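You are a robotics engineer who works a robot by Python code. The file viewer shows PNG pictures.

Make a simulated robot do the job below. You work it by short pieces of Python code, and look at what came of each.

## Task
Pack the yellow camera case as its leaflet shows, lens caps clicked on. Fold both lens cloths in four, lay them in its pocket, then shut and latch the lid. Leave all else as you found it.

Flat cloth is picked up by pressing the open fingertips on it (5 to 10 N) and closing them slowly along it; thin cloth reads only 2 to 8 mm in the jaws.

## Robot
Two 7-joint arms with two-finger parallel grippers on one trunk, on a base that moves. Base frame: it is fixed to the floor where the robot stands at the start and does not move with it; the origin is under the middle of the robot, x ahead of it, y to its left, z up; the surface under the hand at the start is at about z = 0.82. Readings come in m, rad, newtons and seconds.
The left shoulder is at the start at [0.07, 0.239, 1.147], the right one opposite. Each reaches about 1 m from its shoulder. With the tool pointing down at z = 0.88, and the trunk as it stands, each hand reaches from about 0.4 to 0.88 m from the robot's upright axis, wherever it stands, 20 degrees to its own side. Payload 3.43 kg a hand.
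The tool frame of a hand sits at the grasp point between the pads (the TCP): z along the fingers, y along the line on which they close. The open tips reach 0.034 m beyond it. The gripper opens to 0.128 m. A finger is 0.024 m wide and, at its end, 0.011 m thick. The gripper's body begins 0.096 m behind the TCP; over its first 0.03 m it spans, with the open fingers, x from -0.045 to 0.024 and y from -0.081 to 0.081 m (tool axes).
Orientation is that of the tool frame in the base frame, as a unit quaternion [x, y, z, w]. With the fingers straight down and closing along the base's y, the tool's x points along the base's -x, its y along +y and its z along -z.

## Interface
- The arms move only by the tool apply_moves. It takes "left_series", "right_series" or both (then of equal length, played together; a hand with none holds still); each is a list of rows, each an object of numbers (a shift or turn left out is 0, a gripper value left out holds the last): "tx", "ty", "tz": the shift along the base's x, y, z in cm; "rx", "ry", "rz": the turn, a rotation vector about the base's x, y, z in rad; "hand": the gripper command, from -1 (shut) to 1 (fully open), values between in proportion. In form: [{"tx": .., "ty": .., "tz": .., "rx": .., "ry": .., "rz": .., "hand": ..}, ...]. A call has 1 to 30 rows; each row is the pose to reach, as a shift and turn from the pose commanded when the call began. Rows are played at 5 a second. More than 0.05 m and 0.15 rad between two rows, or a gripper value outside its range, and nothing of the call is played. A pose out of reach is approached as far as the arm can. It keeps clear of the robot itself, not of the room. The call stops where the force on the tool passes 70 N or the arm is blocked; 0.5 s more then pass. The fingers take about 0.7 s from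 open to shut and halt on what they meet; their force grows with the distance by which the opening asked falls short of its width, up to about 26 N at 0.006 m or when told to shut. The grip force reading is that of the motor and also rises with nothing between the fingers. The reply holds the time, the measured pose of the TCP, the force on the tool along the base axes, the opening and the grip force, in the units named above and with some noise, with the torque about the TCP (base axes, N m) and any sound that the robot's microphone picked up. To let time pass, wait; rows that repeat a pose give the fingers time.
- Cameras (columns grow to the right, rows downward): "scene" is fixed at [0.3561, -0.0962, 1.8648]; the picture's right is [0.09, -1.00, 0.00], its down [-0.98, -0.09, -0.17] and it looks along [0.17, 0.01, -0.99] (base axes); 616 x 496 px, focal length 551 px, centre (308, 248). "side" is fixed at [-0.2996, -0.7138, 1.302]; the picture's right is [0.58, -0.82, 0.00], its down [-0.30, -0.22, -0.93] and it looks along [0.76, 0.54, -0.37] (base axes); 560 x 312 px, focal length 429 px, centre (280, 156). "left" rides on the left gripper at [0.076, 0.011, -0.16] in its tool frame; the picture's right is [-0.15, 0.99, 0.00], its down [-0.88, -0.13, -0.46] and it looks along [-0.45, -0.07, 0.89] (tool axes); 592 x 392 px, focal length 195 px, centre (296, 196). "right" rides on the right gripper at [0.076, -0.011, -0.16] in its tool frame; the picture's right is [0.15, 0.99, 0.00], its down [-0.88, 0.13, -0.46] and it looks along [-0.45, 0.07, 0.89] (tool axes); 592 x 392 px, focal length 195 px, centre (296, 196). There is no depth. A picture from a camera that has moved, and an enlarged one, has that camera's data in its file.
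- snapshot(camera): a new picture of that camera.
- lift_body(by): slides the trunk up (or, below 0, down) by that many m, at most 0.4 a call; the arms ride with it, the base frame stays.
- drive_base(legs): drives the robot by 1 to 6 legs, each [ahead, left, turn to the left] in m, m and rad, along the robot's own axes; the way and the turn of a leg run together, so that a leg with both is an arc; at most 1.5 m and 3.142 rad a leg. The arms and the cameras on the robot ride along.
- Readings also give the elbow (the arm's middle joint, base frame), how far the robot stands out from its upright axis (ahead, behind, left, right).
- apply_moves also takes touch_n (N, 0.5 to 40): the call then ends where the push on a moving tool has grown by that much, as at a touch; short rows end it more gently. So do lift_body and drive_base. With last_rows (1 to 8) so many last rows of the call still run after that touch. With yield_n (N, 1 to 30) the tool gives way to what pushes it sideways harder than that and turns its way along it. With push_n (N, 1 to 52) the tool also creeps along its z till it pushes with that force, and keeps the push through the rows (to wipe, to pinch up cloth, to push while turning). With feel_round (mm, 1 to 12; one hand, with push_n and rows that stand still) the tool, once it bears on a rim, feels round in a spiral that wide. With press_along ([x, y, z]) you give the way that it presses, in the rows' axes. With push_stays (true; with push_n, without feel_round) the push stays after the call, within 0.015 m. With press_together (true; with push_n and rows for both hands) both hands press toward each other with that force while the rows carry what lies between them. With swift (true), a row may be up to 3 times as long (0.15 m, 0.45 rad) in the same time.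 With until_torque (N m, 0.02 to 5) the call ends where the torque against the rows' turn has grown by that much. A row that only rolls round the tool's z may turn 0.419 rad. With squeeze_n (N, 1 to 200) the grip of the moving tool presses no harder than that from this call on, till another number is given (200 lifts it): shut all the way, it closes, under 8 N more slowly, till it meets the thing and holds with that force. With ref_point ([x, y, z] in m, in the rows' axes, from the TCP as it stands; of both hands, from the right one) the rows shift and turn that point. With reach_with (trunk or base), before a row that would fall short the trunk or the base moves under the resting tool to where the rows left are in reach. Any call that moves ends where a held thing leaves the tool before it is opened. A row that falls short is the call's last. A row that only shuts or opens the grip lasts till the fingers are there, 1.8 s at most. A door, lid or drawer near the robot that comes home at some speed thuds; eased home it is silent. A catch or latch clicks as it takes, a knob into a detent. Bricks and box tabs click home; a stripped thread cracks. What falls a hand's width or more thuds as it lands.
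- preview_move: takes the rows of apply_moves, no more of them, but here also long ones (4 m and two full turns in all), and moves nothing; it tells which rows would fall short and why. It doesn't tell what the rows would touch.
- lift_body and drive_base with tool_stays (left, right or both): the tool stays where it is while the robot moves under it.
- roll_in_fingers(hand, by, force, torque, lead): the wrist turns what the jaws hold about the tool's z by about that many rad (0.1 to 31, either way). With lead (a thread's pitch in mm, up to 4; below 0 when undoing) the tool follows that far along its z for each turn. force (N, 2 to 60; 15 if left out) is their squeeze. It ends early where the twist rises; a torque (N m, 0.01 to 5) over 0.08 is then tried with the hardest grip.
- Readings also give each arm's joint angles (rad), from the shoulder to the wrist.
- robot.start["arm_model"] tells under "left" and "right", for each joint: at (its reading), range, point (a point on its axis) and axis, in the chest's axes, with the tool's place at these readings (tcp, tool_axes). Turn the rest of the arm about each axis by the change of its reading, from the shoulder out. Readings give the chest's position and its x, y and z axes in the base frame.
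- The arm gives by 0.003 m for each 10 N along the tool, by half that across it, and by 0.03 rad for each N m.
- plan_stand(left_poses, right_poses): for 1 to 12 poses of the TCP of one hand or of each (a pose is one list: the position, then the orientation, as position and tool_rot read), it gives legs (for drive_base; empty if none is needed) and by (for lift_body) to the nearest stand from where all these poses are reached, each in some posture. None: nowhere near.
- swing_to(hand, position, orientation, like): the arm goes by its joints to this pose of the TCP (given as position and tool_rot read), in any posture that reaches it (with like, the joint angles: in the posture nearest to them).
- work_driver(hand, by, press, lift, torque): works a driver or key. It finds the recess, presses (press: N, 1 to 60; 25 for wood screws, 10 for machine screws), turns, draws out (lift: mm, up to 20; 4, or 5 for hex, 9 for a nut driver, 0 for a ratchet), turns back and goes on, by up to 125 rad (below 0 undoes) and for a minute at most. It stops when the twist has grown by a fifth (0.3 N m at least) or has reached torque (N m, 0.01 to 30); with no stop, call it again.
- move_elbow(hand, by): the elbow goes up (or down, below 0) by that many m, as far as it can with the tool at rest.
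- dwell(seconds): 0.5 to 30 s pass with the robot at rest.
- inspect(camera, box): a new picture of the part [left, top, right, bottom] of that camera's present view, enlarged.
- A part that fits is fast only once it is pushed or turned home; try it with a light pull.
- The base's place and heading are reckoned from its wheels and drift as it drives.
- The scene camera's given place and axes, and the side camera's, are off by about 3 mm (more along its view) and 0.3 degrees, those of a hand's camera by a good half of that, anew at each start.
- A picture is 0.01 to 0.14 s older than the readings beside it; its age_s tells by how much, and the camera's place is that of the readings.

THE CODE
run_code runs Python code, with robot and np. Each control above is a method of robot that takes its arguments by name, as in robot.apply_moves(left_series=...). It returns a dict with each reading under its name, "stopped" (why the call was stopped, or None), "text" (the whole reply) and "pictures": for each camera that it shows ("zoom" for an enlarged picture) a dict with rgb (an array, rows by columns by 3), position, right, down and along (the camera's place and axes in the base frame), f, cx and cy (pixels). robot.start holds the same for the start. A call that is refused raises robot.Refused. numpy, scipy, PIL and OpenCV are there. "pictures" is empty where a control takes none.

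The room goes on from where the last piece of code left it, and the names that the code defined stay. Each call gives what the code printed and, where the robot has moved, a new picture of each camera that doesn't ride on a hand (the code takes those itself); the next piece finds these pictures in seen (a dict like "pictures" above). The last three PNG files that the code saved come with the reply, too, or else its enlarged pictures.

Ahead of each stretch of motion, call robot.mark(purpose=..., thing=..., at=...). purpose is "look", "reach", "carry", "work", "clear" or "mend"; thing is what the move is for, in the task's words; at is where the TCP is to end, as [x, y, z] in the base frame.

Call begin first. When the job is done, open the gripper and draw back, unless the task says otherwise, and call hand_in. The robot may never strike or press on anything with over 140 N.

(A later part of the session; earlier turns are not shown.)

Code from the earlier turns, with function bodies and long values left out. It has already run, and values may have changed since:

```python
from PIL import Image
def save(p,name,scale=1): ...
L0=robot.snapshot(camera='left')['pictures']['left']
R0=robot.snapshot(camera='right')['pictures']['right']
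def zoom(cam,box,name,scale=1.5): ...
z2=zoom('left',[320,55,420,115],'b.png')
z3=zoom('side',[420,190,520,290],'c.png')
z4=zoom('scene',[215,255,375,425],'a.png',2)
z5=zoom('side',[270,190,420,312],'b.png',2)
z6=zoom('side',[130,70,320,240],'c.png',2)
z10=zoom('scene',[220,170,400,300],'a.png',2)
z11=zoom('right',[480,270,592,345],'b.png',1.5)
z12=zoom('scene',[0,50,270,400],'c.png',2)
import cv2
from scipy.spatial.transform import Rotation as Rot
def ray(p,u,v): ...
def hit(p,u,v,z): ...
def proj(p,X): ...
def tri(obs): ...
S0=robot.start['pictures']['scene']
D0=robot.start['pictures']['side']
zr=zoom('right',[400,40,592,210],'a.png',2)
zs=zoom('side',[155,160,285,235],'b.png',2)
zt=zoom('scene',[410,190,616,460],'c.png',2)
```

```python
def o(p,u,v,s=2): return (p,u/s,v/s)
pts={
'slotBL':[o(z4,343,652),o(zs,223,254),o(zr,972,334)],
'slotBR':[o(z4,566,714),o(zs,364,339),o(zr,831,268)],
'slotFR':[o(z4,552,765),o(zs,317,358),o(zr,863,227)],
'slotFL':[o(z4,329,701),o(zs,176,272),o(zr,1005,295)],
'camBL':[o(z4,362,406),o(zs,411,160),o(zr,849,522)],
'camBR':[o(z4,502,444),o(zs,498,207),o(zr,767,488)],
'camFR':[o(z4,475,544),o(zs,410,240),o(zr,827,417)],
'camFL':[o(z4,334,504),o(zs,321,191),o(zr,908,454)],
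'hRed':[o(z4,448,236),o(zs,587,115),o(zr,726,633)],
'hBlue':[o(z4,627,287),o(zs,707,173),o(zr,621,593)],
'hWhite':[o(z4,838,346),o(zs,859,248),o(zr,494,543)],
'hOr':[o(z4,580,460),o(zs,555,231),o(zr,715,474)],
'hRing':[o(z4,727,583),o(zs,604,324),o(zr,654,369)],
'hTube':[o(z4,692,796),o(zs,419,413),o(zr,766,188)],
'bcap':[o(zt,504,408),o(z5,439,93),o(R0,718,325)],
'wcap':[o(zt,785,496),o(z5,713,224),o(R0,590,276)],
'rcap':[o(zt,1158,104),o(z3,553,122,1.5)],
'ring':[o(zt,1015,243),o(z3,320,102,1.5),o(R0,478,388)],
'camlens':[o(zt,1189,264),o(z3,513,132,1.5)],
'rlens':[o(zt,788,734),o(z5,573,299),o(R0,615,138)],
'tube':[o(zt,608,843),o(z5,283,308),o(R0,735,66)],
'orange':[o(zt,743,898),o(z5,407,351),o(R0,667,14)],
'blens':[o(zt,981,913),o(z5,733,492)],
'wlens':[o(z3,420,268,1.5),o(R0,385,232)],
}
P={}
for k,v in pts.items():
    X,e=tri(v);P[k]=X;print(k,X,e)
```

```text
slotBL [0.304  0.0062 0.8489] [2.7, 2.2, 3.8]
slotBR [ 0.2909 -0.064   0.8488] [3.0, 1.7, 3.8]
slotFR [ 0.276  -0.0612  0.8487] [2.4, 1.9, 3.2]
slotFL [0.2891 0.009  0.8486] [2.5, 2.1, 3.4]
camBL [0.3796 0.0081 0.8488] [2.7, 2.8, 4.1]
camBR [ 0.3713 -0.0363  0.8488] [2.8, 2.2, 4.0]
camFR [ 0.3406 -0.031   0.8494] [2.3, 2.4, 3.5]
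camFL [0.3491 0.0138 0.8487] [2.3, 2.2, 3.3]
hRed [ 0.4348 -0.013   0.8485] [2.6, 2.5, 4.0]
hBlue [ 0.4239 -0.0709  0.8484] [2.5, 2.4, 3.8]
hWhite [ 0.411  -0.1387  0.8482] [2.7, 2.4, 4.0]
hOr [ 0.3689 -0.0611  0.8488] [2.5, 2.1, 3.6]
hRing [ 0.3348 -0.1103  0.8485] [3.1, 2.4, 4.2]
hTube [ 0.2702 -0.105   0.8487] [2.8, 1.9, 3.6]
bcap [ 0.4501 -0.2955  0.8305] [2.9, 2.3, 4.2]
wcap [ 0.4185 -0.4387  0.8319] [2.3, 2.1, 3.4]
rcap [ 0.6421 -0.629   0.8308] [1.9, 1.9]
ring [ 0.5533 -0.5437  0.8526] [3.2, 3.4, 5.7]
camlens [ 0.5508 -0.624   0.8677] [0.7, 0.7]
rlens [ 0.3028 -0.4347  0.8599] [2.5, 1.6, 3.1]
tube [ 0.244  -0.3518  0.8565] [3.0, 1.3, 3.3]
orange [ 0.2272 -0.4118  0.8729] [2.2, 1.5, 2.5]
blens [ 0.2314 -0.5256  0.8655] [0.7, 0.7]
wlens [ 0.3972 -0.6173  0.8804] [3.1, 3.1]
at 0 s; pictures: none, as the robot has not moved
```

```python
def T_of(r,h):
    return np.array(r[h+'_position'],float),Rot.from_quat(r[h+'_tool_rot'])
def draw(p,polys,name,scale=2,gain=1.0):
    im=np.clip(np.asarray(p['rgb']).astype(float)*gain,0,255).astype('uint8')
    im=cv2.resize(im,None,fx=scale,fy=scale,interpolation=cv2.INTER_CUBIC)
    cols=[(255,0,0),(0,255,0),(0,255,255),(255,0,255),(255,255,0),(255,128,0)]
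    for i,Q in enumerate(polys):
        q=proj(p,np.atleast_2d(Q))*scale-0.5
        if len(q)==1: cv2.drawMarker(im,tuple(int(round(a)) for a in q[0]),cols[i%6],cv2.MARKER_CROSS,14,1)
        else: cv2.polylines(im,[np.round(q*16).astype(np.int32)],False,cols[i%6],1,cv2.LINE_AA,4)
    if name: Image.fromarray(im).save(name)
    return im
def fingerpolys(r,h):
    t,R=T_of(r,h);g=r[h+'_finger_gap']/2;out=[]
    for s in(-1,1):
        Q=np.array([[.012,s*g,-.02],[.012,s*g,.034],[-.012,s*g,.034],[-.012,s*g,-.02]]);out.append(t+R.apply(Q))
        Q=np.array([[.012,s*g,.034],[.012,s*(g+.011),.034],[.012,s*(g+.011),.01]]);out.append(t+R.apply(Q))
    return out
ims=[]
for h,boxes in (('right',([190,140,280,200],[320,160,410,220])),('left',([180,165,270,225],[325,145,415,205]))):
    row=[]
    for b in boxes:
        r=robot.inspect(camera=h,box=b);z=r['pictures']['zoom']
        row.append(draw(z,fingerpolys(robot.start,h),None,1,1.8))
    ims.append(np.hstack(row))
Image.fromarray(np.vstack(ims)).save('a.png')
print(r.keys()); print(r['text'])
```

```text
dict_keys(['stopped', 'text', '6.53 times; it has an f, cx and cy of its own', 'pictures'])
6.53 times; it has an f, cx and cy of its own
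at 0 s; pictures: a.png
```

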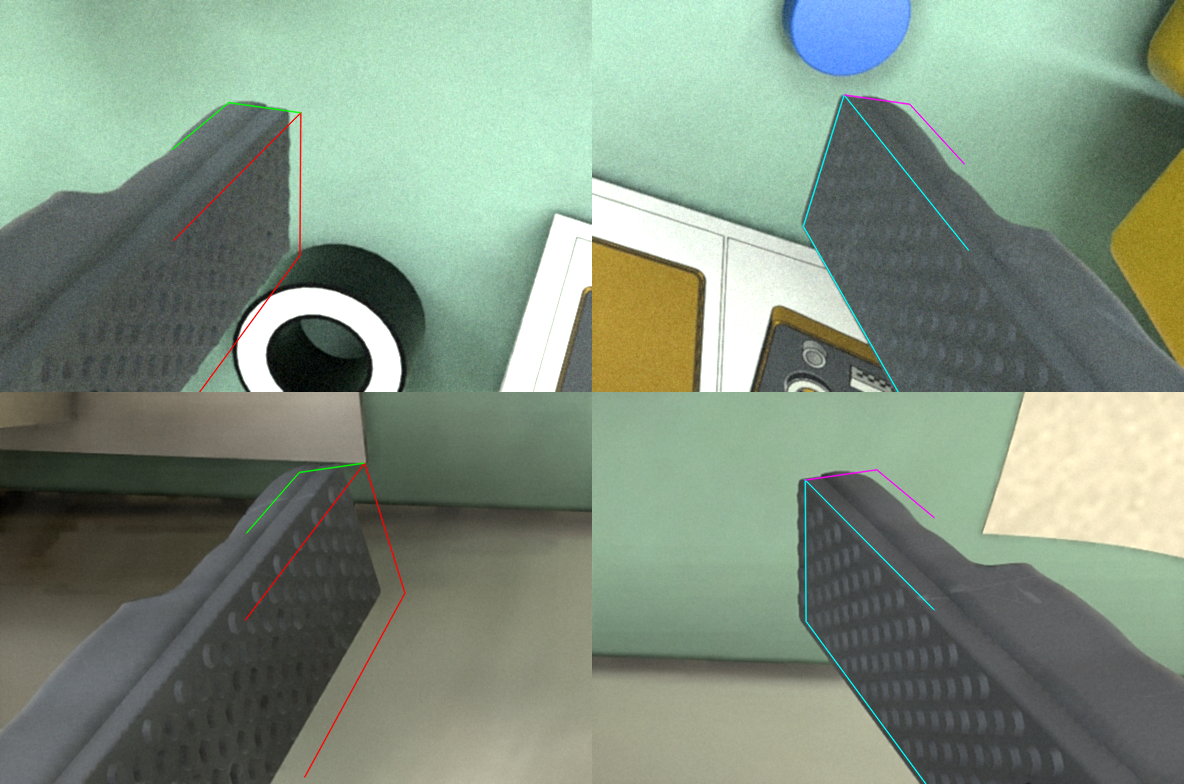

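```python
ZT=0.82
th=np.radians(-10.5)
EF=np.array([np.cos(th),np.sin(th),0]);EL=np.array([-np.sin(th),np.cos(th),0]);EZ=np.array([0,0,1.])
def cs(X): X=np.asarray(X);return np.stack([X@EF,X@EL,X[...,2]],-1)
def sh(n,X): print(n,np.round(X,4),'case axes',np.round(cs(X),4))
sh('table BL',hit(z12,168/2,19/2,ZT)); sh('table left edge',hit(z12,115/2,140/2,ZT))
sh('table back',hit(zt,1100/2,14/2,ZT)); sh('table right',hit(zt,1225/2,760/2,ZT)); sh('table right2',hit(zt,1183/2,990/2,ZT))
sh('table front',hit(zt,0,915/2,ZT));sh('table front2',hit(z12,150/2,912/2,ZT))
sh('table BR',hit(z3,810/1.5,195/1.5,ZT))
sh('leaflet front right',hit(zt,850/2,340/2,ZT))
X,e=tri([(S0,597,166),(D0,455,93)]);sh('leaflet top right',X);print(e)
X,e=tri([(S0,323,94),o(L0,236,525)]);sh('leaflet top left',X);print(e)
sh('leaflet front left',hit(L0,445/2,108/2,ZT));sh('leaflet back left',hit(L0,470/2,350/2,ZT))
sh('leaflet back right',hit(z3,315/1.5,30/1.5,ZT))
X,e=tri([o(z10,1140,598),o(z6,832,62),o(z11,195,165,1.5)]);sh('lid rim corner',X);print(e)
X,e=tri([o(z10,1190,415),o(z6,875,62)]);sh('lid top corner',X);print(e)
X,e=tri([o(z4,898,175),o(zs,1010,147),o(zr,430,666)]);sh('hinge r end',X);print(e)
X,e=tri([o(z4,742,133),o(zs,890,96),o(zr,528,699)]);sh('hinge l end',X);print(e)
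X,e=tri([o(z10,755,461),o(z11,652,338,1.5)]);sh('keeper l end',X);print(e)
for n,(u,v) in dict(a=(268,161),b=(677,286),c=(641,379),d=(235,258)).items():
    for z in (0.855,0.86,0.865): sh('plate top '+n,hit(z2,u/1.5,v/1.5,z))
sh('plate bottom',hit(z2,181/1.5,276/1.5,ZT));sh('plate bottom2',hit(z2,525/1.5,383/1.5,ZT))
for n,(u,v) in dict(a=(200,64),b=(521,172),c=(382,499),pa=(384,535),pb=(265,897)).items(): sh('cloth '+n,hit(z12,u/2,v/2,ZT))
for n,(u,v) in dict(a=(1016,360),b=(771,333)).items(): sh('clothL '+n,hit(L0,u/2,v/2,ZT))
for n,(u,v) in dict(BL=(450,530),FL=(340,868),BR=(1033,688)).items(): sh('case '+n,hit(z12,u/2,v/2,0.86))
sh('case FR',hit(z4,840/2,945/2,0.86))
for k in P: sh(k,P[k])
```

```text
table BL [0.8891 0.4619 0.82  ] case axes [0.7901 0.6162 0.82  ]
table left edge [0.7937 0.4842 0.82  ] case axes [0.6921 0.6207 0.82  ]
table back [ 0.6909 -0.6018  0.82  ] case axes [ 0.789  -0.4658  0.82  ]
table right [ 0.3095 -0.6652  0.82  ] case axes [ 0.4255 -0.5976  0.82  ]
table right2 [ 0.1977 -0.6438  0.82  ] case axes [ 0.3117 -0.597   0.82  ]
table front [ 0.1822 -0.0616  0.82  ] case axes [ 0.1904 -0.0274  0.82  ]
table front2 [0.2643 0.3701 0.82  ] case axes [0.1924 0.412  0.82  ]
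table BR [ 0.6621 -0.7347  0.82  ] case axes [ 0.7849 -0.6017  0.82  ]
leaflet front right [ 0.5045 -0.4732  0.82  ] case axes [ 0.5823 -0.3734  0.82  ]
leaflet top right [ 0.6512 -0.4992  1.0845] case axes [ 0.7312 -0.3721  1.0845]
[0.6, 0.6]
leaflet top left [ 0.7246 -0.087   1.087 ] case axes [0.7284 0.0465 1.087 ]
[2.6, 2.6]
leaflet front left [ 0.5725 -0.0617  0.82  ] case axes [0.5742 0.0437 0.82  ]
leaflet back left [ 0.7626 -0.0988  0.82  ] case axes [0.7679 0.0418 0.82  ]
leaflet back right [ 0.6985 -0.5089  0.82  ] case axes [ 0.7796 -0.3731  0.82  ]
lid rim corner [ 0.4973 -0.1977  1.0891] case axes [ 0.525  -0.1038  1.0891]
[1.3, 4.7, 4.0]
lid top corner [ 0.5401 -0.2065  1.08  ] case axes [ 0.5687 -0.1046  1.08  ]
[0.8, 0.8]
hinge r end [ 0.4652 -0.1522  0.8631] case axes [ 0.4852 -0.0649  0.8631]
[2.2, 2.7, 3.7]
hinge l end [ 0.4736 -0.1019  0.8641] case axes [ 0.4843 -0.0139  0.8641]
[2.3, 2.2, 3.8]
keeper l end [ 0.5168 -0.1133  1.0959] case axes [ 0.5288 -0.0172  1.0959]
[1.6, 1.6]
plate top a [0.6237 0.1191 0.855 ] case axes [0.5915 0.2308 0.855 ]
plate top a [0.624  0.1179 0.86  ] case axes [0.5921 0.2296 0.86  ]
plate top a [0.6243 0.1166 0.865 ] case axes [0.5926 0.2285 0.865 ]
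plate top b [0.6507 0.1843 0.855 ] case axes [0.6062 0.2998 0.855 ]
plate top b [0.6506 0.1821 0.86  ] case axes [0.6065 0.2976 0.86  ]
plate top b [0.6505 0.1798 0.865 ] case axes [0.6068 0.2954 0.865 ]
plate top c [0.6635 0.1796 0.855 ] case axes [0.6196 0.2975 0.855 ]
plate top c [0.6632 0.1774 0.86  ] case axes [0.6198 0.2953 0.86  ]
plate top c [0.6629 0.1752 0.865 ] case axes [0.6199 0.2931 0.865 ]
plate top d [0.6362 0.1136 0.855 ] case axes [0.6048 0.2276 0.855 ]
plate top d [0.6363 0.1124 0.86  ] case axes [0.6052 0.2265 0.86  ]
plate top d [0.6365 0.1113 0.865 ] case axes [0.6055 0.2254 0.865 ]
plate bottom [0.6365 0.112  0.82  ] case axes [0.6054 0.2261 0.82  ]
plate bottom2 [0.6629 0.1738 0.82  ] case axes [0.6202 0.2917 0.82  ]
cloth a [0.8565 0.4332 0.82  ] case axes [0.7632 0.5821 0.82  ]
cloth b [0.7948 0.193  0.82  ] case axes [0.7464 0.3346 0.82  ]
cloth c [0.551  0.2579 0.82  ] case axes [0.4948 0.3539 0.82  ]
cloth pa [0.5263 0.253  0.82  ] case axes [0.4714 0.3446 0.82  ]
cloth pb [0.2803 0.2967 0.82  ] case axes [0.2215 0.3428 0.82  ]
clothL a [0.8526 0.4329 0.82  ] case axes [0.7594 0.5811 0.82  ]
clothL b [0.7884 0.1912 0.82  ] case axes [0.7403 0.3317 0.82  ]
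case BL [0.5268 0.197  0.86  ] case axes [0.4821 0.2897 0.86  ]
case FL [0.3051 0.2372 0.86  ] case axes [0.2567 0.2888 0.86  ]
case BR [ 0.4567 -0.1909  0.86  ] case axes [ 0.4838 -0.1044  0.86  ]
case FR [ 0.234  -0.1517  0.86  ] case axes [ 0.2577 -0.1065  0.86  ]
slotBL [0.304  0.0062 0.8489] case axes [0.2978 0.0615 0.8489]
slotBR [ 0.2909 -0.064   0.8488] case axes [ 0.2977 -0.0099  0.8488]
slotFR [ 0.276  -0.0612  0.8487] case axes [ 0.2826 -0.0099  0.8487]
slotFL [0.2891 0.009  0.8486] case axes [0.2827 0.0616 0.8486]
camBL [0.3796 0.0081 0.8488] case axes [0.3718 0.0771 0.8488]
camBR [ 0.3713 -0.0363  0.8488] case axes [0.3717 0.032  0.8488]
camFR [ 0.3406 -0.031   0.8494] case axes [0.3405 0.0316 0.8494]
camFL [0.3491 0.0138 0.8487] case axes [0.3407 0.0772 0.8487]
hRed [ 0.4348 -0.013   0.8485] case axes [0.4299 0.0665 0.8485]
hBlue [ 0.4239 -0.0709  0.8484] case axes [0.4297 0.0075 0.8484]
hWhite [ 0.411  -0.1387  0.8482] case axes [ 0.4294 -0.0614  0.8482]
hOr [ 0.3689 -0.0611  0.8488] case axes [0.3738 0.0071 0.8488]
hRing [ 0.3348 -0.1103  0.8485] case axes [ 0.3493 -0.0475  0.8485]
hTube [ 0.2702 -0.105   0.8487] case axes [ 0.2848 -0.054   0.8487]
bcap [ 0.4501 -0.2955  0.8305] case axes [ 0.4964 -0.2085  0.8305]
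wcap [ 0.4185 -0.4387  0.8319] case axes [ 0.4914 -0.3551  0.8319]
rcap [ 0.6421 -0.629   0.8308] case axes [ 0.746  -0.5014  0.8308]
ring [ 0.5533 -0.5437  0.8526] case axes [ 0.6431 -0.4338  0.8526]
camlens [ 0.5508 -0.624   0.8677] case axes [ 0.6553 -0.5132  0.8677]
rlens [ 0.3028 -0.4347  0.8599] case axes [ 0.3769 -0.3722  0.8599]
tube [ 0.244  -0.3518  0.8565] case axes [ 0.304  -0.3014  0.8565]
orange [ 0.2272 -0.4118  0.8729] case axes [ 0.2984 -0.3635  0.8729]
blens [ 0.2314 -0.5256  0.8655] case axes [ 0.3233 -0.4746  0.8655]
wlens [ 0.3972 -0.6173  0.8804] case axes [ 0.503  -0.5346  0.8804]
at 0 s; pictures: none, as the robot has not moved
```

```python
for u,v in((0,135),(340,250),(0,123),(340,240)): sh('baseboard',hit(R0,u/2,v/2,0.0))
def W(F,L,z): return F*EF+L*EL+z*EZ
Rdown=Rot.from_quat([0,1,0,0])
def Ryaw(deg,tilt=0):
    # yaw about z from the base's straight-down pose; tilt>0 leans the wrist toward the camera side
    return Rot.from_euler('z',deg,degrees=True)*Rot.from_euler('y',-tilt,degrees=True)*Rdown
def pose(X,R): return [float(a) for a in X]+[float(a) for a in R.as_quat()]
Rc=Ryaw(-10.5)
ps=[pose([*P[k][:2],0.87],Rc) for k in('hRed','hWhite','hTube','camFL','rcap','blens','orange','tube','wlens','camlens')]+[pose([*P['hTube'][:2],0.95],Rc),pose([*P['rcap'][:2],0.95],Rc)]
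print(robot.plan_stand(right_poses=ps)['text'])
za=zoom('side',[320,0,470,150],'a.png',2)
t,R=T_of(robot.start,'right')
pol=[t+R.apply([[x,y,z] for x,y in((-.045,-.081),(-.045,.081),(.024,.081),(.024,-.081),(-.045,-.081))]) for z in(-.096,-.126)]
draw(za,pol,'a.png')
zb=zoom('scene',[170,0,320,130],'b.png',2)
t,R=T_of(robot.start,'left')
pol=[t+R.apply([[x,y,z] for x,y in((-.045,-.081),(-.045,.081),(.024,.081),(.024,-.081),(-.045,-.081))]) for z in(-.096,-.126)]
a=np.linspace(0,2*np.pi,40)
pol+=[t+R.apply(np.stack([.05*np.cos(a),.05*np.sin(a),0*a-.236],1))]
draw(zb,pol,'b.png')
zc=zoom('scene',[480,260,616,400],'c.png',2)
t,R=T_of(robot.start,'right')
pol=[t+R.apply([[x,y,z] for x,y in((-.045,-.081),(-.045,.081),(.024,.081),(.024,-.081),(-.045,-.081))]) for z in(-.096,-.126)]
pol+=[t+R.apply(np.stack([.05*np.cos(a),.05*np.sin(a),0*a-.18],1))]
draw(zc,pol,'c.png')
```

```text
baseboard [ 0.4375 -2.0181  0.    ] case axes [ 0.798  -1.9046  0.    ]
baseboard [ 0.6034 -1.169   0.    ] case axes [ 0.8063 -1.0394  0.    ]
baseboard [ 0.4087 -2.0039  0.    ] case axes [ 0.767  -1.8959  0.    ]
baseboard [ 0.5745 -1.1649  0.    ] case axes [ 0.7771 -1.0407  0.    ]
legs: [[0.15, -0.075, 0.0]]
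by: 0.3
at 0 s; pictures: scene, side, a.png, b.png, c.png
```

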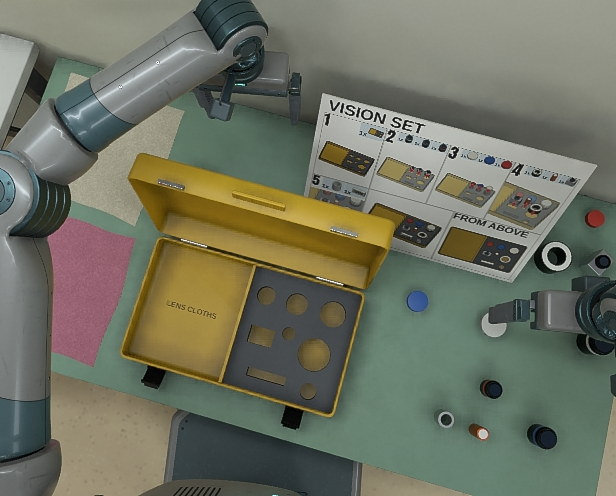

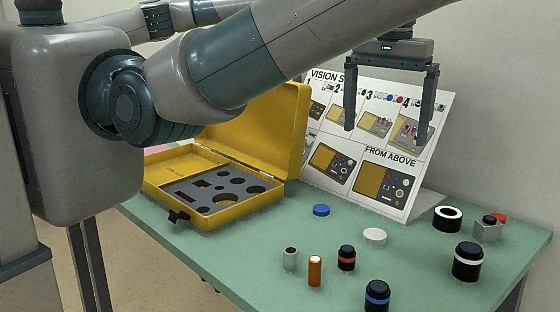

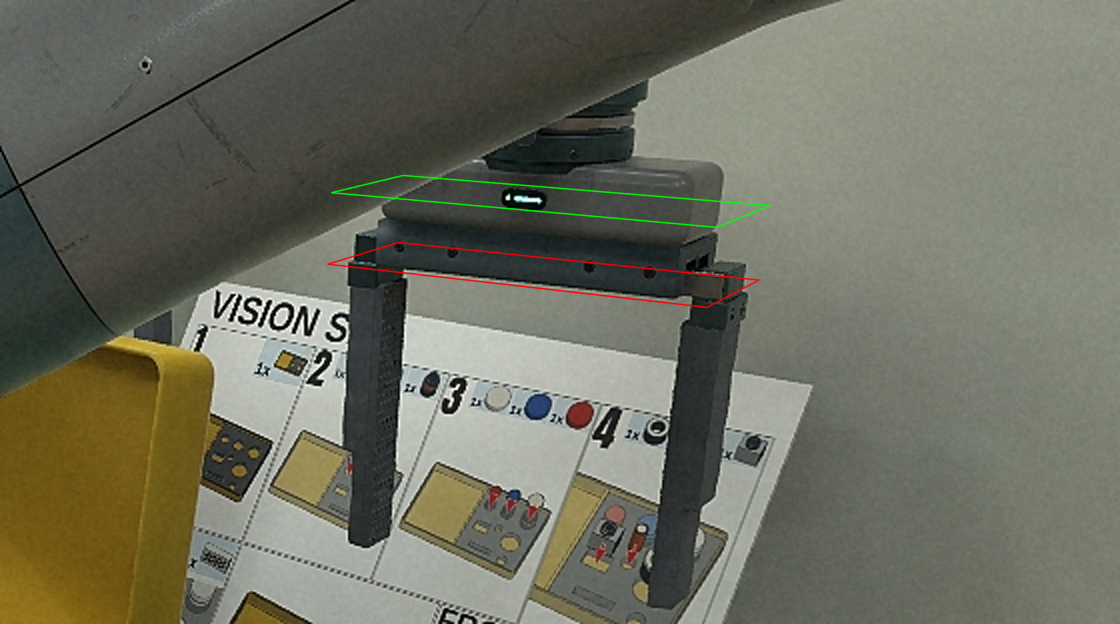

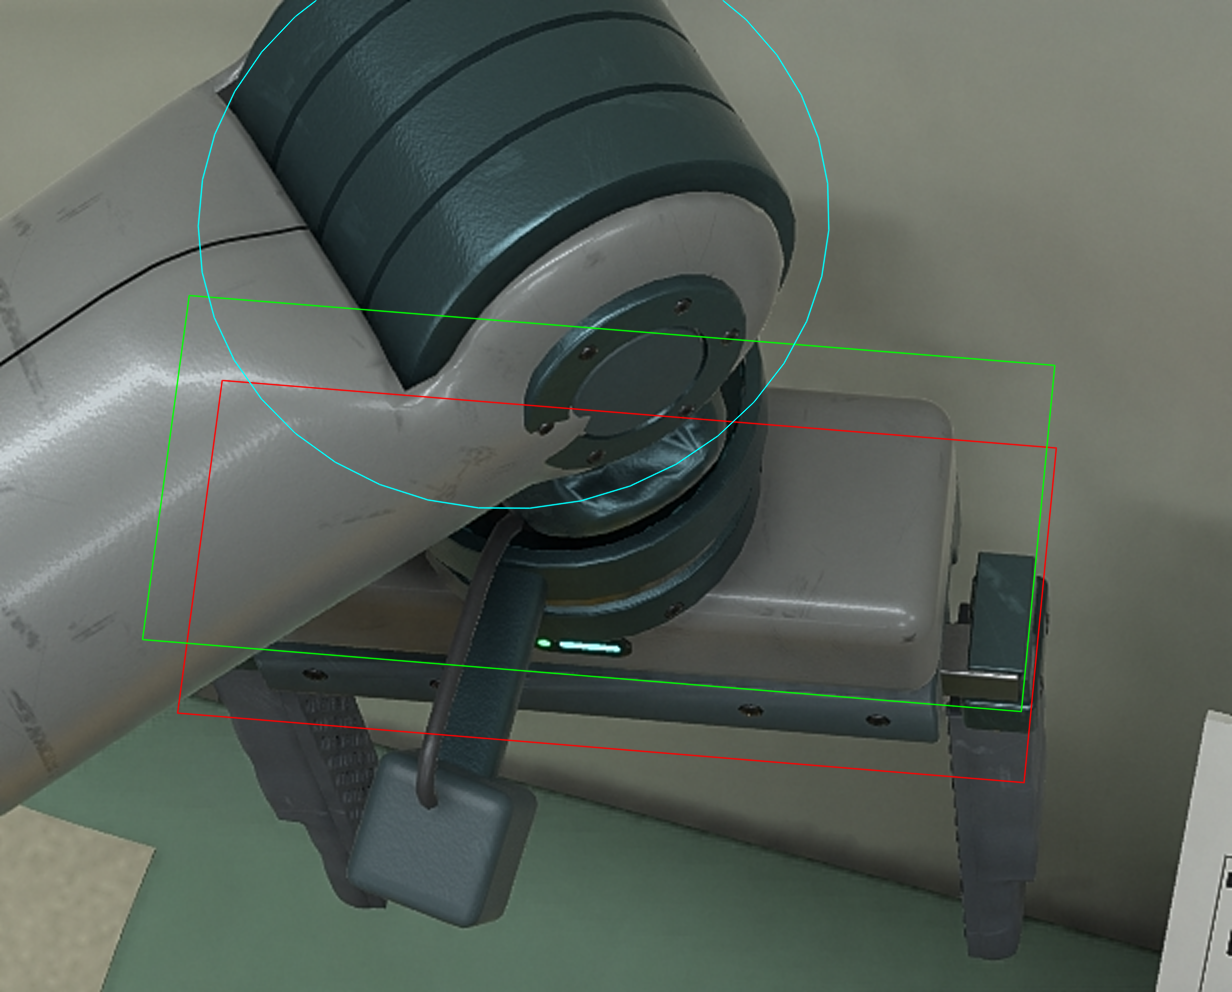

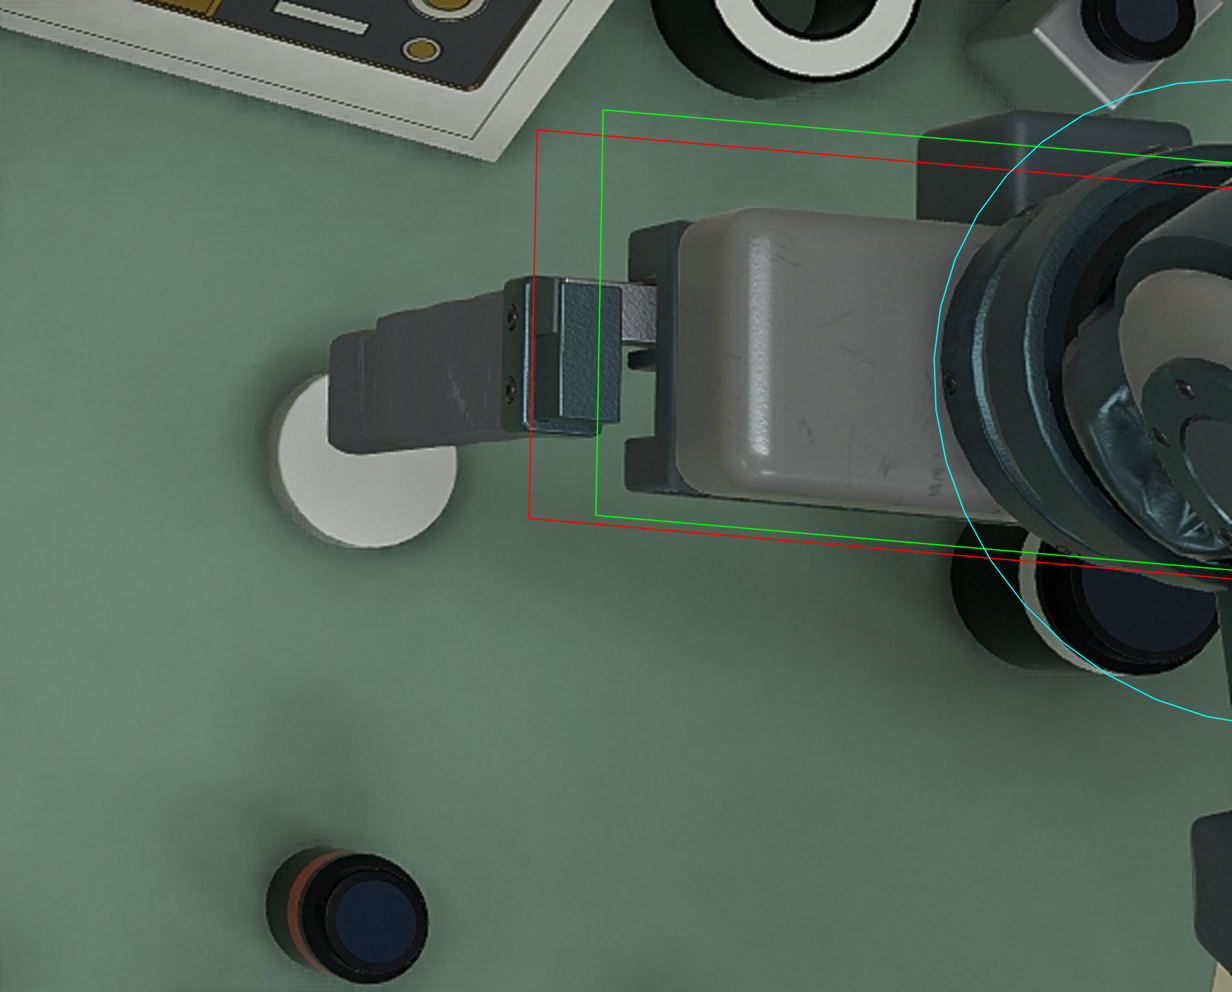

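```python
AM=robot.start['arm_model']
def fk(h,q,all=False):
    m=AM[h];R=np.eye(3);t=np.zeros(3);pts=[];axs=[]
    for i in range(7):
        a=np.array(m['axis'][i],float);a/=np.linalg.norm(a);p=np.array(m['point'][i])
        pts.append(R@p+t);axs.append(R@a)
        d=q[i]-m['at'][i];K=np.array([[0,-a[2],a[1]],[a[2],0,-a[0]],[-a[1],a[0],0]])
        Ri=np.eye(3)+np.sin(d)*K+(1-np.cos(d))*K@K
        t=t+R@(p-Ri@p);R=R@Ri
    X=R@np.array(m['tcp'])+t;A=R@np.array(m['tool_axes']).T
    return (X,A,np.array(pts),np.array(axs)) if all else (X,A)
for h in('left','right'):
    X,A=fk(h,AM[h]['at']);C=np.array(robot.start['chest axes']).T
    print(C@X+robot.start['chest position'],C@A)
def ik(h,X,R,q0,chest,yaw=0,iters=80,elbow_up=0.0):
    Rz=Rot.from_euler('z',yaw).as_matrix();Xc=Rz.T@(np.array(X)-chest);Ac=Rz.T@R.as_matrix()
    rg=np.array(AM[h]['range']);mid=rg.mean(1);hw=(rg[:,1]-rg[:,0])/2;q=np.array(q0,float)
    for it in range(iters):
        x,A,pts,axs=fk(h,q,True)
        e=np.r_[Xc-x,Rot.from_matrix(Ac@A.T).as_rotvec()]
        J=np.vstack([np.cross(axs,x-pts).T,axs.T])
        Jp=J.T@np.linalg.inv(J@J.T+1e-4*np.eye(6))
        g=-((q-mid)/hw)**5/hw
        dq=Jp@e+(np.eye(7)-Jp@J)@g*(0.5 if it<iters-8 else 0)
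        s=np.abs(dq).max()
        if s>0.3:dq*=0.3/s
        q=np.clip(q+dq,rg[:,0],rg[:,1])
    x,A,pts,axs=fk(h,q,True)
    err=np.linalg.norm(Xc-x)+0.2*np.linalg.norm(Rot.from_matrix(Ac@A.T).as_rotvec())
    return q,err,np.minimum(q-rg[:,0],rg[:,1]-q),pts@Rz.T+chest
import time
for bx,by,yaw,lift in((0,0,0,0),(0,0,0,.15),(0,0,0,.25),(-.05,-.1,-10.5,.1),(-.05,-.1,-10.5,.2),(-.08,0,-10.5,.15)):
    print('stand',bx,by,yaw,lift)
    for k in('hRed','hWhite','hTube','camFL','rcap','blens','tube','wlens'):
        q,err,mg,pp=ik('right',[*P[k][:2],0.88],Rc,AM['right']['at'],np.array([bx,by,1.147+lift]),np.radians(yaw),50)
        print('  ',k,np.round(q,2),'err %.3f'%err,'mg %.2f j%d'%(mg.min(),mg.argmin()),'elbow',np.round(pp[3],2))
```

```text
[0.7183 0.0304 1.0208] [[-1.     -0.0008  0.0018]
 [-0.0008  1.     -0.0008]
 [-0.0018 -0.0008 -1.    ]]
[ 0.4122 -0.4334  1.0759] [[-1.     -0.0022  0.0047]
 [-0.0022  1.      0.    ]
 [-0.0047  0.     -1.    ]]
stand 0 0 0 0
   hRed [-1.15  2.57  1.14  2.2  -1.52  1.1  -1.11] err 0.192 mg 0.00 j0 elbow [ 0.41 -0.45  1.29]
   hWhite [-1.15  2.57  0.97  2.36 -1.59  1.06 -1.23] err 0.023 mg 0.00 j0 elbow [ 0.41 -0.45  1.29]
   hTube [-1.15  2.57  1.09  2.51 -1.75  1.14 -0.67] err 0.219 mg 0.00 j0 elbow [ 0.41 -0.45  1.29]
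   camFL [-1.15  2.57  1.2   2.4  -1.62  1.12 -0.76] err 0.239 mg 0.00 j0 elbow [ 0.41 -0.45  1.29]
   rcap [-1.15  2.22  0.62  1.04 -1.01  1.18 -3.  ] err 0.035 mg 0.00 j0 elbow [ 0.33 -0.57  1.24]
   blens [ 0.61  2.08 -1.13  2.44 -1.63  0.97 -2.48] err 0.000 mg 0.07 j3 elbow [-0.03 -0.63  1.31]
   tube [-0.13  1.87 -0.23  2.51 -1.82  1.17 -1.68] err 0.189 mg 0.00 j3 elbow [ 0.11 -0.65  1.26]
   wlens [ 0.15  1.79 -0.47  1.89 -1.45  1.21 -2.73] err 0.000 mg 0.28 j6 elbow [ 0.08 -0.66  1.23]
stand 0 0 0 0.15
   hRed [-1.15  2.57  0.88  2.19 -1.9   0.9  -0.89] err 0.324 mg 0.00 j0 elbow [ 0.41 -0.45  1.43]
   hWhite [-1.15  2.57  0.68  2.29 -2.02  0.82 -0.97] err 0.187 mg 0.00 j0 elbow [ 0.41 -0.45  1.43]
   hTube [-1.15  2.57  0.7   2.51 -2.34  1.1  -0.4 ] err 0.361 mg 0.00 j0 elbow [ 0.41 -0.45  1.43]
   camFL [-1.15  2.57  0.92  2.41 -2.09  1.02 -0.51] err 0.378 mg 0.00 j0 elbow [ 0.41 -0.45  1.43]
   rcap [-1.15  2.27  0.51  1.   -0.82  0.91 -3.  ] err 0.240 mg 0.00 j0 elbow [ 0.34 -0.56  1.39]
   blens [ 0.13  1.83 -1.1   2.31 -2.12  0.72 -2.14] err 0.000 mg 0.21 j3 elbow [ 0.07 -0.66  1.38]
   tube [-1.15  2.11  0.13  2.51 -2.59  0.92 -1.14] err 0.102 mg 0.00 j0 elbow [ 0.28 -0.6   1.36]
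   wlens [ 0.06  1.52 -0.52  1.78 -1.73  1.13 -2.7 ] err 0.000 mg 0.31 j6 elbow [ 0.1  -0.66  1.26]
stand 0 0 0 0.25
   hRed [-1.15  2.57  0.75  2.16 -2.17  0.83 -0.71] err 0.439 mg 0.00 j0 elbow [ 0.41 -0.45  1.53]
   hWhite [-1.15  2.57  0.57  2.22 -2.3   0.76 -0.77] err 0.323 mg 0.00 j0 elbow [ 0.41 -0.46  1.52]
   hTube [-1.15  2.57  0.57  2.51 -2.63  1.18 -0.25] err 0.481 mg 0.00 j0 elbow [ 0.41 -0.46  1.52]
   camFL [-1.15  2.57  0.78  2.39 -2.37  1.03 -0.34] err 0.497 mg 0.00 j0 elbow [ 0.41 -0.45  1.53]
   rcap [-1.15  2.25  0.53  0.99 -0.75  0.79 -3.  ] err 0.396 mg 0.00 j0 elbow [ 0.34 -0.56  1.49]
   blens [ 0.01  1.6  -1.07  2.13 -2.29  0.71 -2.08] err 0.000 mg 0.39 j3 elbow [ 0.08 -0.67  1.38]
   tube [-1.15  2.29  0.13  2.48 -2.86  0.88 -0.8 ] err 0.248 mg 0.00 j0 elbow [ 0.34 -0.56  1.49]
   wlens [ 0.24  1.37 -0.82  1.62 -1.83  1.03 -2.72] err 0.000 mg 0.28 j6 elbow [ 0.11 -0.65  1.3 ]
stand -0.05 -0.1 -10.5 0.1
   hRed [-1.15  2.57  1.1   2.04 -1.69  0.99 -1.02] err 0.503 mg 0.00 j0 elbow [ 0.28 -0.61  1.39]
   hWhite [-1.15  2.57  1.01  2.1  -1.7   0.96 -1.18] err 0.345 mg 0.00 j0 elbow [ 0.28 -0.62  1.39]
   hTube [-1.15  2.57  1.05  2.48 -1.98  1.08 -0.58] err 0.390 mg 0.00 j0 elbow [ 0.28 -0.61  1.39]
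   camFL [-1.15  2.57  1.14  2.24 -1.83  1.04 -0.68] err 0.526 mg 0.00 j0 elbow [ 0.28 -0.61  1.39]
   rcap [-1.15  2.57  0.57  0.93 -0.77  0.99 -3.  ] err 0.255 mg 0.00 j0 elbow [ 0.27 -0.62  1.37]
   blens [-0.97  2.15  0.23  2.42 -2.02  0.81 -1.75] err 0.000 mg 0.10 j3 elbow [ 0.12 -0.73  1.36]
   tube [-1.15  2.57  0.59  2.51 -2.15  0.9  -1.03] err 0.096 mg 0.00 j0 elbow [ 0.27 -0.62  1.38]
   wlens [-1.08  2.28  0.4   1.83 -1.39  0.75 -2.44] err 0.000 mg 0.07 j0 elbow [ 0.18 -0.71  1.36]
stand -0.05 -0.1 -10.5 0.2
   hRed [-1.15  2.57  0.98  2.06 -1.93  0.92 -0.85] err 0.587 mg 0.00 j0 elbow [ 0.28 -0.62  1.49]
   hWhite [-1.15  2.57  0.87  2.1  -1.95  0.86 -1.01] err 0.442 mg 0.00 j0 elbow [ 0.28 -0.62  1.48]
   hTube [-1.15  2.57  0.89  2.49 -2.29  1.12 -0.4 ] err 0.501 mg 0.00 j0 elbow [ 0.28 -0.62  1.48]
   camFL [-1.15  2.57  1.01  2.28 -2.1   1.03 -0.49] err 0.617 mg 0.00 j0 elbow [ 0.28 -0.62  1.49]
   rcap [-1.15  2.57  0.52  0.95 -0.73  0.83 -3.  ] err 0.372 mg 0.00 j0 elbow [ 0.27 -0.62  1.47]
   blens [-1.15  2.33  0.2   2.28 -2.39  0.62 -1.4 ] err 0.089 mg 0.00 j0 elbow [ 0.2  -0.7   1.44]
   tube [-1.15  2.57  0.47  2.45 -2.47  0.86 -0.82] err 0.229 mg 0.00 j0 elbow [ 0.27 -0.63  1.47]
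   wlens [-1.15  2.45  0.26  1.72 -1.35  0.45 -2.42] err 0.101 mg 0.00 j0 elbow [ 0.24 -0.67  1.46]
stand -0.08 0 -10.5 0.15
   hRed [-1.15  2.57  0.96  1.97 -1.72  0.89 -1.22] err 0.437 mg 0.00 j0 elbow [ 0.25 -0.52  1.43]
   hWhite [-1.15  2.57  0.83  2.   -1.72  0.83 -1.4 ] err 0.292 mg 0.00 j0 elbow [ 0.25 -0.52  1.43]
   hTube [-1.15  2.57  0.84  2.39 -2.09  0.97 -0.82] err 0.311 mg 0.00 j0 elbow [ 0.25 -0.52  1.43]
   camFL [-1.15  2.57  0.99  2.19 -1.9   0.96 -0.88] err 0.447 mg 0.00 j0 elbow [ 0.25 -0.52  1.44]
   rcap [-1.15  2.57  0.76  0.61 -0.78  1.13 -3.  ] err 0.463 mg 0.00 j0 elbow [ 0.24 -0.52  1.43]
   blens [-1.    2.12  0.12  2.11 -1.83  0.62 -2.15] err 0.000 mg 0.15 j0 elbow [ 0.08 -0.64  1.39]
   tube [-1.15  2.49  0.35  2.34 -2.19  0.69 -1.33] err 0.053 mg 0.00 j0 elbow [ 0.22 -0.55  1.41]
   wlens [-1.15  2.31  0.34  1.47 -1.05  0.67 -2.9 ] err 0.068 mg 0.00 j0 elbow [ 0.16 -0.6   1.39]
at 0 s; pictures: none, as the robot has not moved
```

```python
def solve(h,Xc,Ac,q,n=30):
    q=np.array(q,float)
    for it in range(n):
        x,A,pts,axs=fk(h,q,True)
        e=np.r_[Xc-x,Rot.from_matrix(Ac@A.T).as_rotvec()]
        J=np.vstack([np.cross(axs,x-pts).T,axs.T])
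        if np.linalg.norm(e)<1e-4: return q,True,J,pts
        dq=J.T@np.linalg.solve(J@J.T+1e-4*np.eye(6),e);s=np.abs(dq).max()
        if s>0.3:dq*=0.3/s
        q=q+dq
    return q,False,J,pts
def sweep(h,X,R,chest,yaw=0,q0=None,step=0.12,n=22):
    Rz=Rot.from_euler('z',yaw).as_matrix();Xc=Rz.T@(np.array(X)-chest);Ac=Rz.T@R.as_matrix()
    rg=np.array(AM[h]['range'])
    q,ok,J,pts=solve(h,Xc,Ac,AM[h]['at'] if q0 is None else q0,60)
    if not ok: return []
    out=[]
    for sg in(1,-1):
        qq=q.copy();JJ=J;pp=pts;prev=None
        for i in range(n):
            mg=np.minimum(qq-rg[:,0],rg[:,1]-qq);out.append((mg.min(),int(mg.argmin()),qq.copy(),pp@Rz.T+chest))
            nv=np.linalg.svd(JJ)[2][-1]
            if prev is None: nv=nv*sg*np.sign(nv[0])
            elif nv@prev<0: nv=-nv
            prev=nv
            qq,ok,JJ,pp=solve(h,Xc,Ac,qq+nv*step,8)
            if not ok:break
    return out
for bx,by,yaw,lift in((0,0,0,0),(0,0,0,.15),(0,0,0,.25),(-.05,-.1,-10.5,.1),(-.05,-.1,-10.5,.2),(-.08,0,-10.5,.15)):
    print('stand',bx,by,yaw,lift)
    for k in('hRed','hWhite','hTube','camFL','rcap','blens','tube','wlens'):
        o_=sweep('right',[*P[k][:2],0.88],Rc,np.array([bx,by,1.147+lift]),np.radians(yaw))
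        if not o_: print('  ',k,'none');continue
        b=max(o_,key=lambda a:a[0])
        print('  ',k,np.round(b[2],2),'mg %.2f j%d'%b[:2],'elbow',np.round(b[3][3],2))
```

```text
stand 0 0 0 0
   hRed [-1.42  2.83  1.31  2.14 -1.56  1.31 -1.15] mg -0.27 j0 elbow [ 0.48 -0.34  1.2 ]
   hWhite [-1.16  2.61  0.96  2.36 -1.59  1.05 -1.23] mg -0.04 j1 elbow [ 0.42 -0.43  1.29]
   hTube [-1.34  2.81  1.18  2.71 -1.77  1.24 -0.6 ] mg -0.24 j1 elbow [ 0.47 -0.35  1.23]
   camFL [-1.53  2.95  1.43  2.3  -1.63  1.44 -0.85] mg -0.38 j1 elbow [ 0.49 -0.29  1.16]
   rcap [-1.19  2.22  0.63  1.04 -1.02  1.18 -3.06] mg -0.06 j6 elbow [ 0.33 -0.57  1.23]
   blens [-0.32  2.49 -0.91  2.44 -1.66  0.1  -2.36] mg 0.07 j3 elbow [ 0.19 -0.52  1.45]
   tube [-0.8   1.65  0.57  2.8  -1.76  1.44 -1.67] mg -0.29 j3 elbow [ 0.12 -0.66  1.17]
   wlens [ 1.08  1.66 -1.21  1.89 -1.57  1.44 -2.71] mg 0.29 j6 elbow [ 0.07 -0.67  1.16]
stand 0 0 0 0.15
   hRed [-1.54  2.95  0.98  2.02 -1.81  1.03 -1.08] mg -0.38 j0 elbow [ 0.49 -0.29  1.3 ]
   hWhite [-1.38  2.77  0.69  2.23 -1.98  0.83 -1.02] mg -0.23 j0 elbow [ 0.47 -0.37  1.35]
   hTube [-1.54  2.96  0.72  2.53 -2.3   1.09 -0.43] mg -0.40 j1 elbow [ 0.49 -0.29  1.29]
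   camFL [-1.6   3.05  1.01  2.18 -1.94  1.13 -0.78] mg -0.48 j1 elbow [ 0.49 -0.25  1.27]
   rcap [-1.44  2.38  0.35  0.89 -0.59  0.88 -3.28] mg -0.29 j0 elbow [ 0.39 -0.52  1.31]
   blens [-0.23  1.9  -0.84  2.31 -2.2   0.58 -1.99] mg 0.21 j3 elbow [ 0.11 -0.65  1.41]
   tube [-1.24  2.17  0.11  2.61 -2.64  0.9  -1.07] mg -0.09 j3 elbow [ 0.31 -0.59  1.35]
   wlens [ 1.61  1.54 -2.13  1.78 -1.69  1.06 -2.69] mg 0.32 j6 elbow [ 0.11 -0.66  1.28]
stand 0 0 0 0.25
   hRed [-1.66  3.04  0.81  1.86 -1.93  0.87 -1.04] mg -0.50 j0 elbow [ 0.49 -0.26  1.34]
   hWhite [-1.51  2.94  0.49  2.06 -2.21  0.64 -0.81] mg -0.38 j1 elbow [ 0.49 -0.31  1.4 ]
   hTube [-1.68  3.06  0.53  2.33 -2.51  0.98 -0.35] mg -0.53 j0 elbow [ 0.49 -0.26  1.33]
   camFL [-1.72  3.12  0.82  2.01 -2.09  0.99 -0.75] mg -0.56 j0 elbow [ 0.49 -0.22  1.32]
   rcap [-1.73  2.56  0.05  0.59  0.05  0.86 -3.57] mg -0.58 j0 elbow [ 0.42 -0.47  1.31]
   blens [-0.71  1.65 -0.4   2.13 -2.32  0.66 -2.01] mg 0.39 j3 elbow [ 0.1  -0.67  1.4 ]
   tube [-1.55  2.57 -0.01  2.39 -3.14  0.8  -0.39] mg -0.40 j0 elbow [ 0.43 -0.47  1.38]
   wlens [ 1.34  1.39 -2.14  1.62 -1.68  0.78 -2.67] mg 0.34 j6 elbow [ 0.16 -0.65  1.36]
stand -0.05 -0.1 -10.5 0.1
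   hRed [-1.78  3.25  1.44  1.59 -1.78  1.47 -1.42] mg -0.68 j1 elbow [ 0.39 -0.35  1.16]
   hWhite [-1.56  3.    1.19  1.9  -1.69  1.2  -1.36] mg -0.44 j1 elbow [ 0.39 -0.45  1.24]
   hTube [-1.69  3.1   1.24  2.22 -1.87  1.38 -0.92] mg -0.54 j0 elbow [ 0.39 -0.41  1.19]
   camFL [-1.88  3.29  1.48  1.78 -1.87  1.59 -1.2 ] mg -0.73 j1 elbow [ 0.38 -0.32  1.12]
   rcap [-1.45  2.85  0.22  0.72 -0.31  1.01 -3.24] mg -0.29 j0 elbow [ 0.36 -0.54  1.27]
   blens [-1.04  2.05  0.37  2.42 -1.98  0.93 -1.83] mg 0.10 j3 elbow [ 0.09 -0.75  1.33]
   tube [-1.24  2.69  0.55  2.54 -2.18  0.85 -0.99] mg -0.12 j1 elbow [ 0.31 -0.58  1.35]
   wlens [-1.03  2.41  0.22  1.83 -1.25  0.59 -2.5 ] mg 0.13 j0 elbow [ 0.21 -0.68  1.39]
stand -0.05 -0.1 -10.5 0.2
   hRed [-1.85  3.28  1.25  1.46 -1.83  1.27 -1.45] mg -0.72 j1 elbow [ 0.38 -0.33  1.22]
   hWhite [-1.68  3.06  1.03  1.77 -1.81  1.06 -1.36] mg -0.52 j0 elbow [ 0.39 -0.43  1.29]
   hTube [-1.76  3.15  1.01  2.09 -2.04  1.2  -0.9 ] mg -0.61 j0 elbow [ 0.39 -0.39  1.25]
   camFL [-1.89  3.32  1.23  1.65 -1.92  1.33 -1.21] mg -0.76 j1 elbow [ 0.38 -0.31  1.21]
   rcap [-1.73  2.94 -0.04  0.37  0.08  1.06 -3.37] mg -0.57 j0 elbow [ 0.36 -0.51  1.25]
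   blens [-1.25  2.58 -0.01  2.27 -2.77  0.45 -0.88] mg -0.10 j0 elbow [ 0.28 -0.63  1.43]
   tube [-1.44  2.81  0.42  2.37 -2.47  0.78 -0.78] mg -0.29 j0 elbow [ 0.35 -0.54  1.37]
   wlens [-1.25  2.65  0.02  1.71 -0.84  0.23 -2.78] mg -0.10 j0 elbow [ 0.3  -0.61  1.44]
stand -0.08 0 -10.5 0.15
   hRed [-1.64  3.1   1.14  1.63 -1.67  1.14 -1.51] mg -0.53 j1 elbow [ 0.36 -0.31  1.26]
   hWhite [-1.5   2.88  0.94  1.86 -1.68  0.96 -1.53] mg -0.35 j0 elbow [ 0.34 -0.41  1.31]
   hTube [-1.53  2.95  0.91  2.24 -1.98  1.04 -1.  ] mg -0.38 j1 elbow [ 0.35 -0.38  1.3 ]
   camFL [-1.69  3.12  1.17  1.85 -1.8   1.22 -1.24] mg -0.56 j1 elbow [ 0.36 -0.3   1.24]
   rcap none
   blens [-0.98  2.22  0.02  2.11 -1.84  0.49 -2.08] mg 0.17 j0 elbow [ 0.11 -0.62  1.42]
   tube [-1.19  2.6   0.26  2.34 -2.27  0.59 -1.2 ] mg -0.04 j0 elbow [ 0.25 -0.52  1.41]
   wlens [-1.2   2.41  0.19  1.46 -0.85  0.58 -3.02] mg -0.05 j0 elbow [ 0.2  -0.58  1.39]
at 0 s; pictures: none, as the robot has not moved
```

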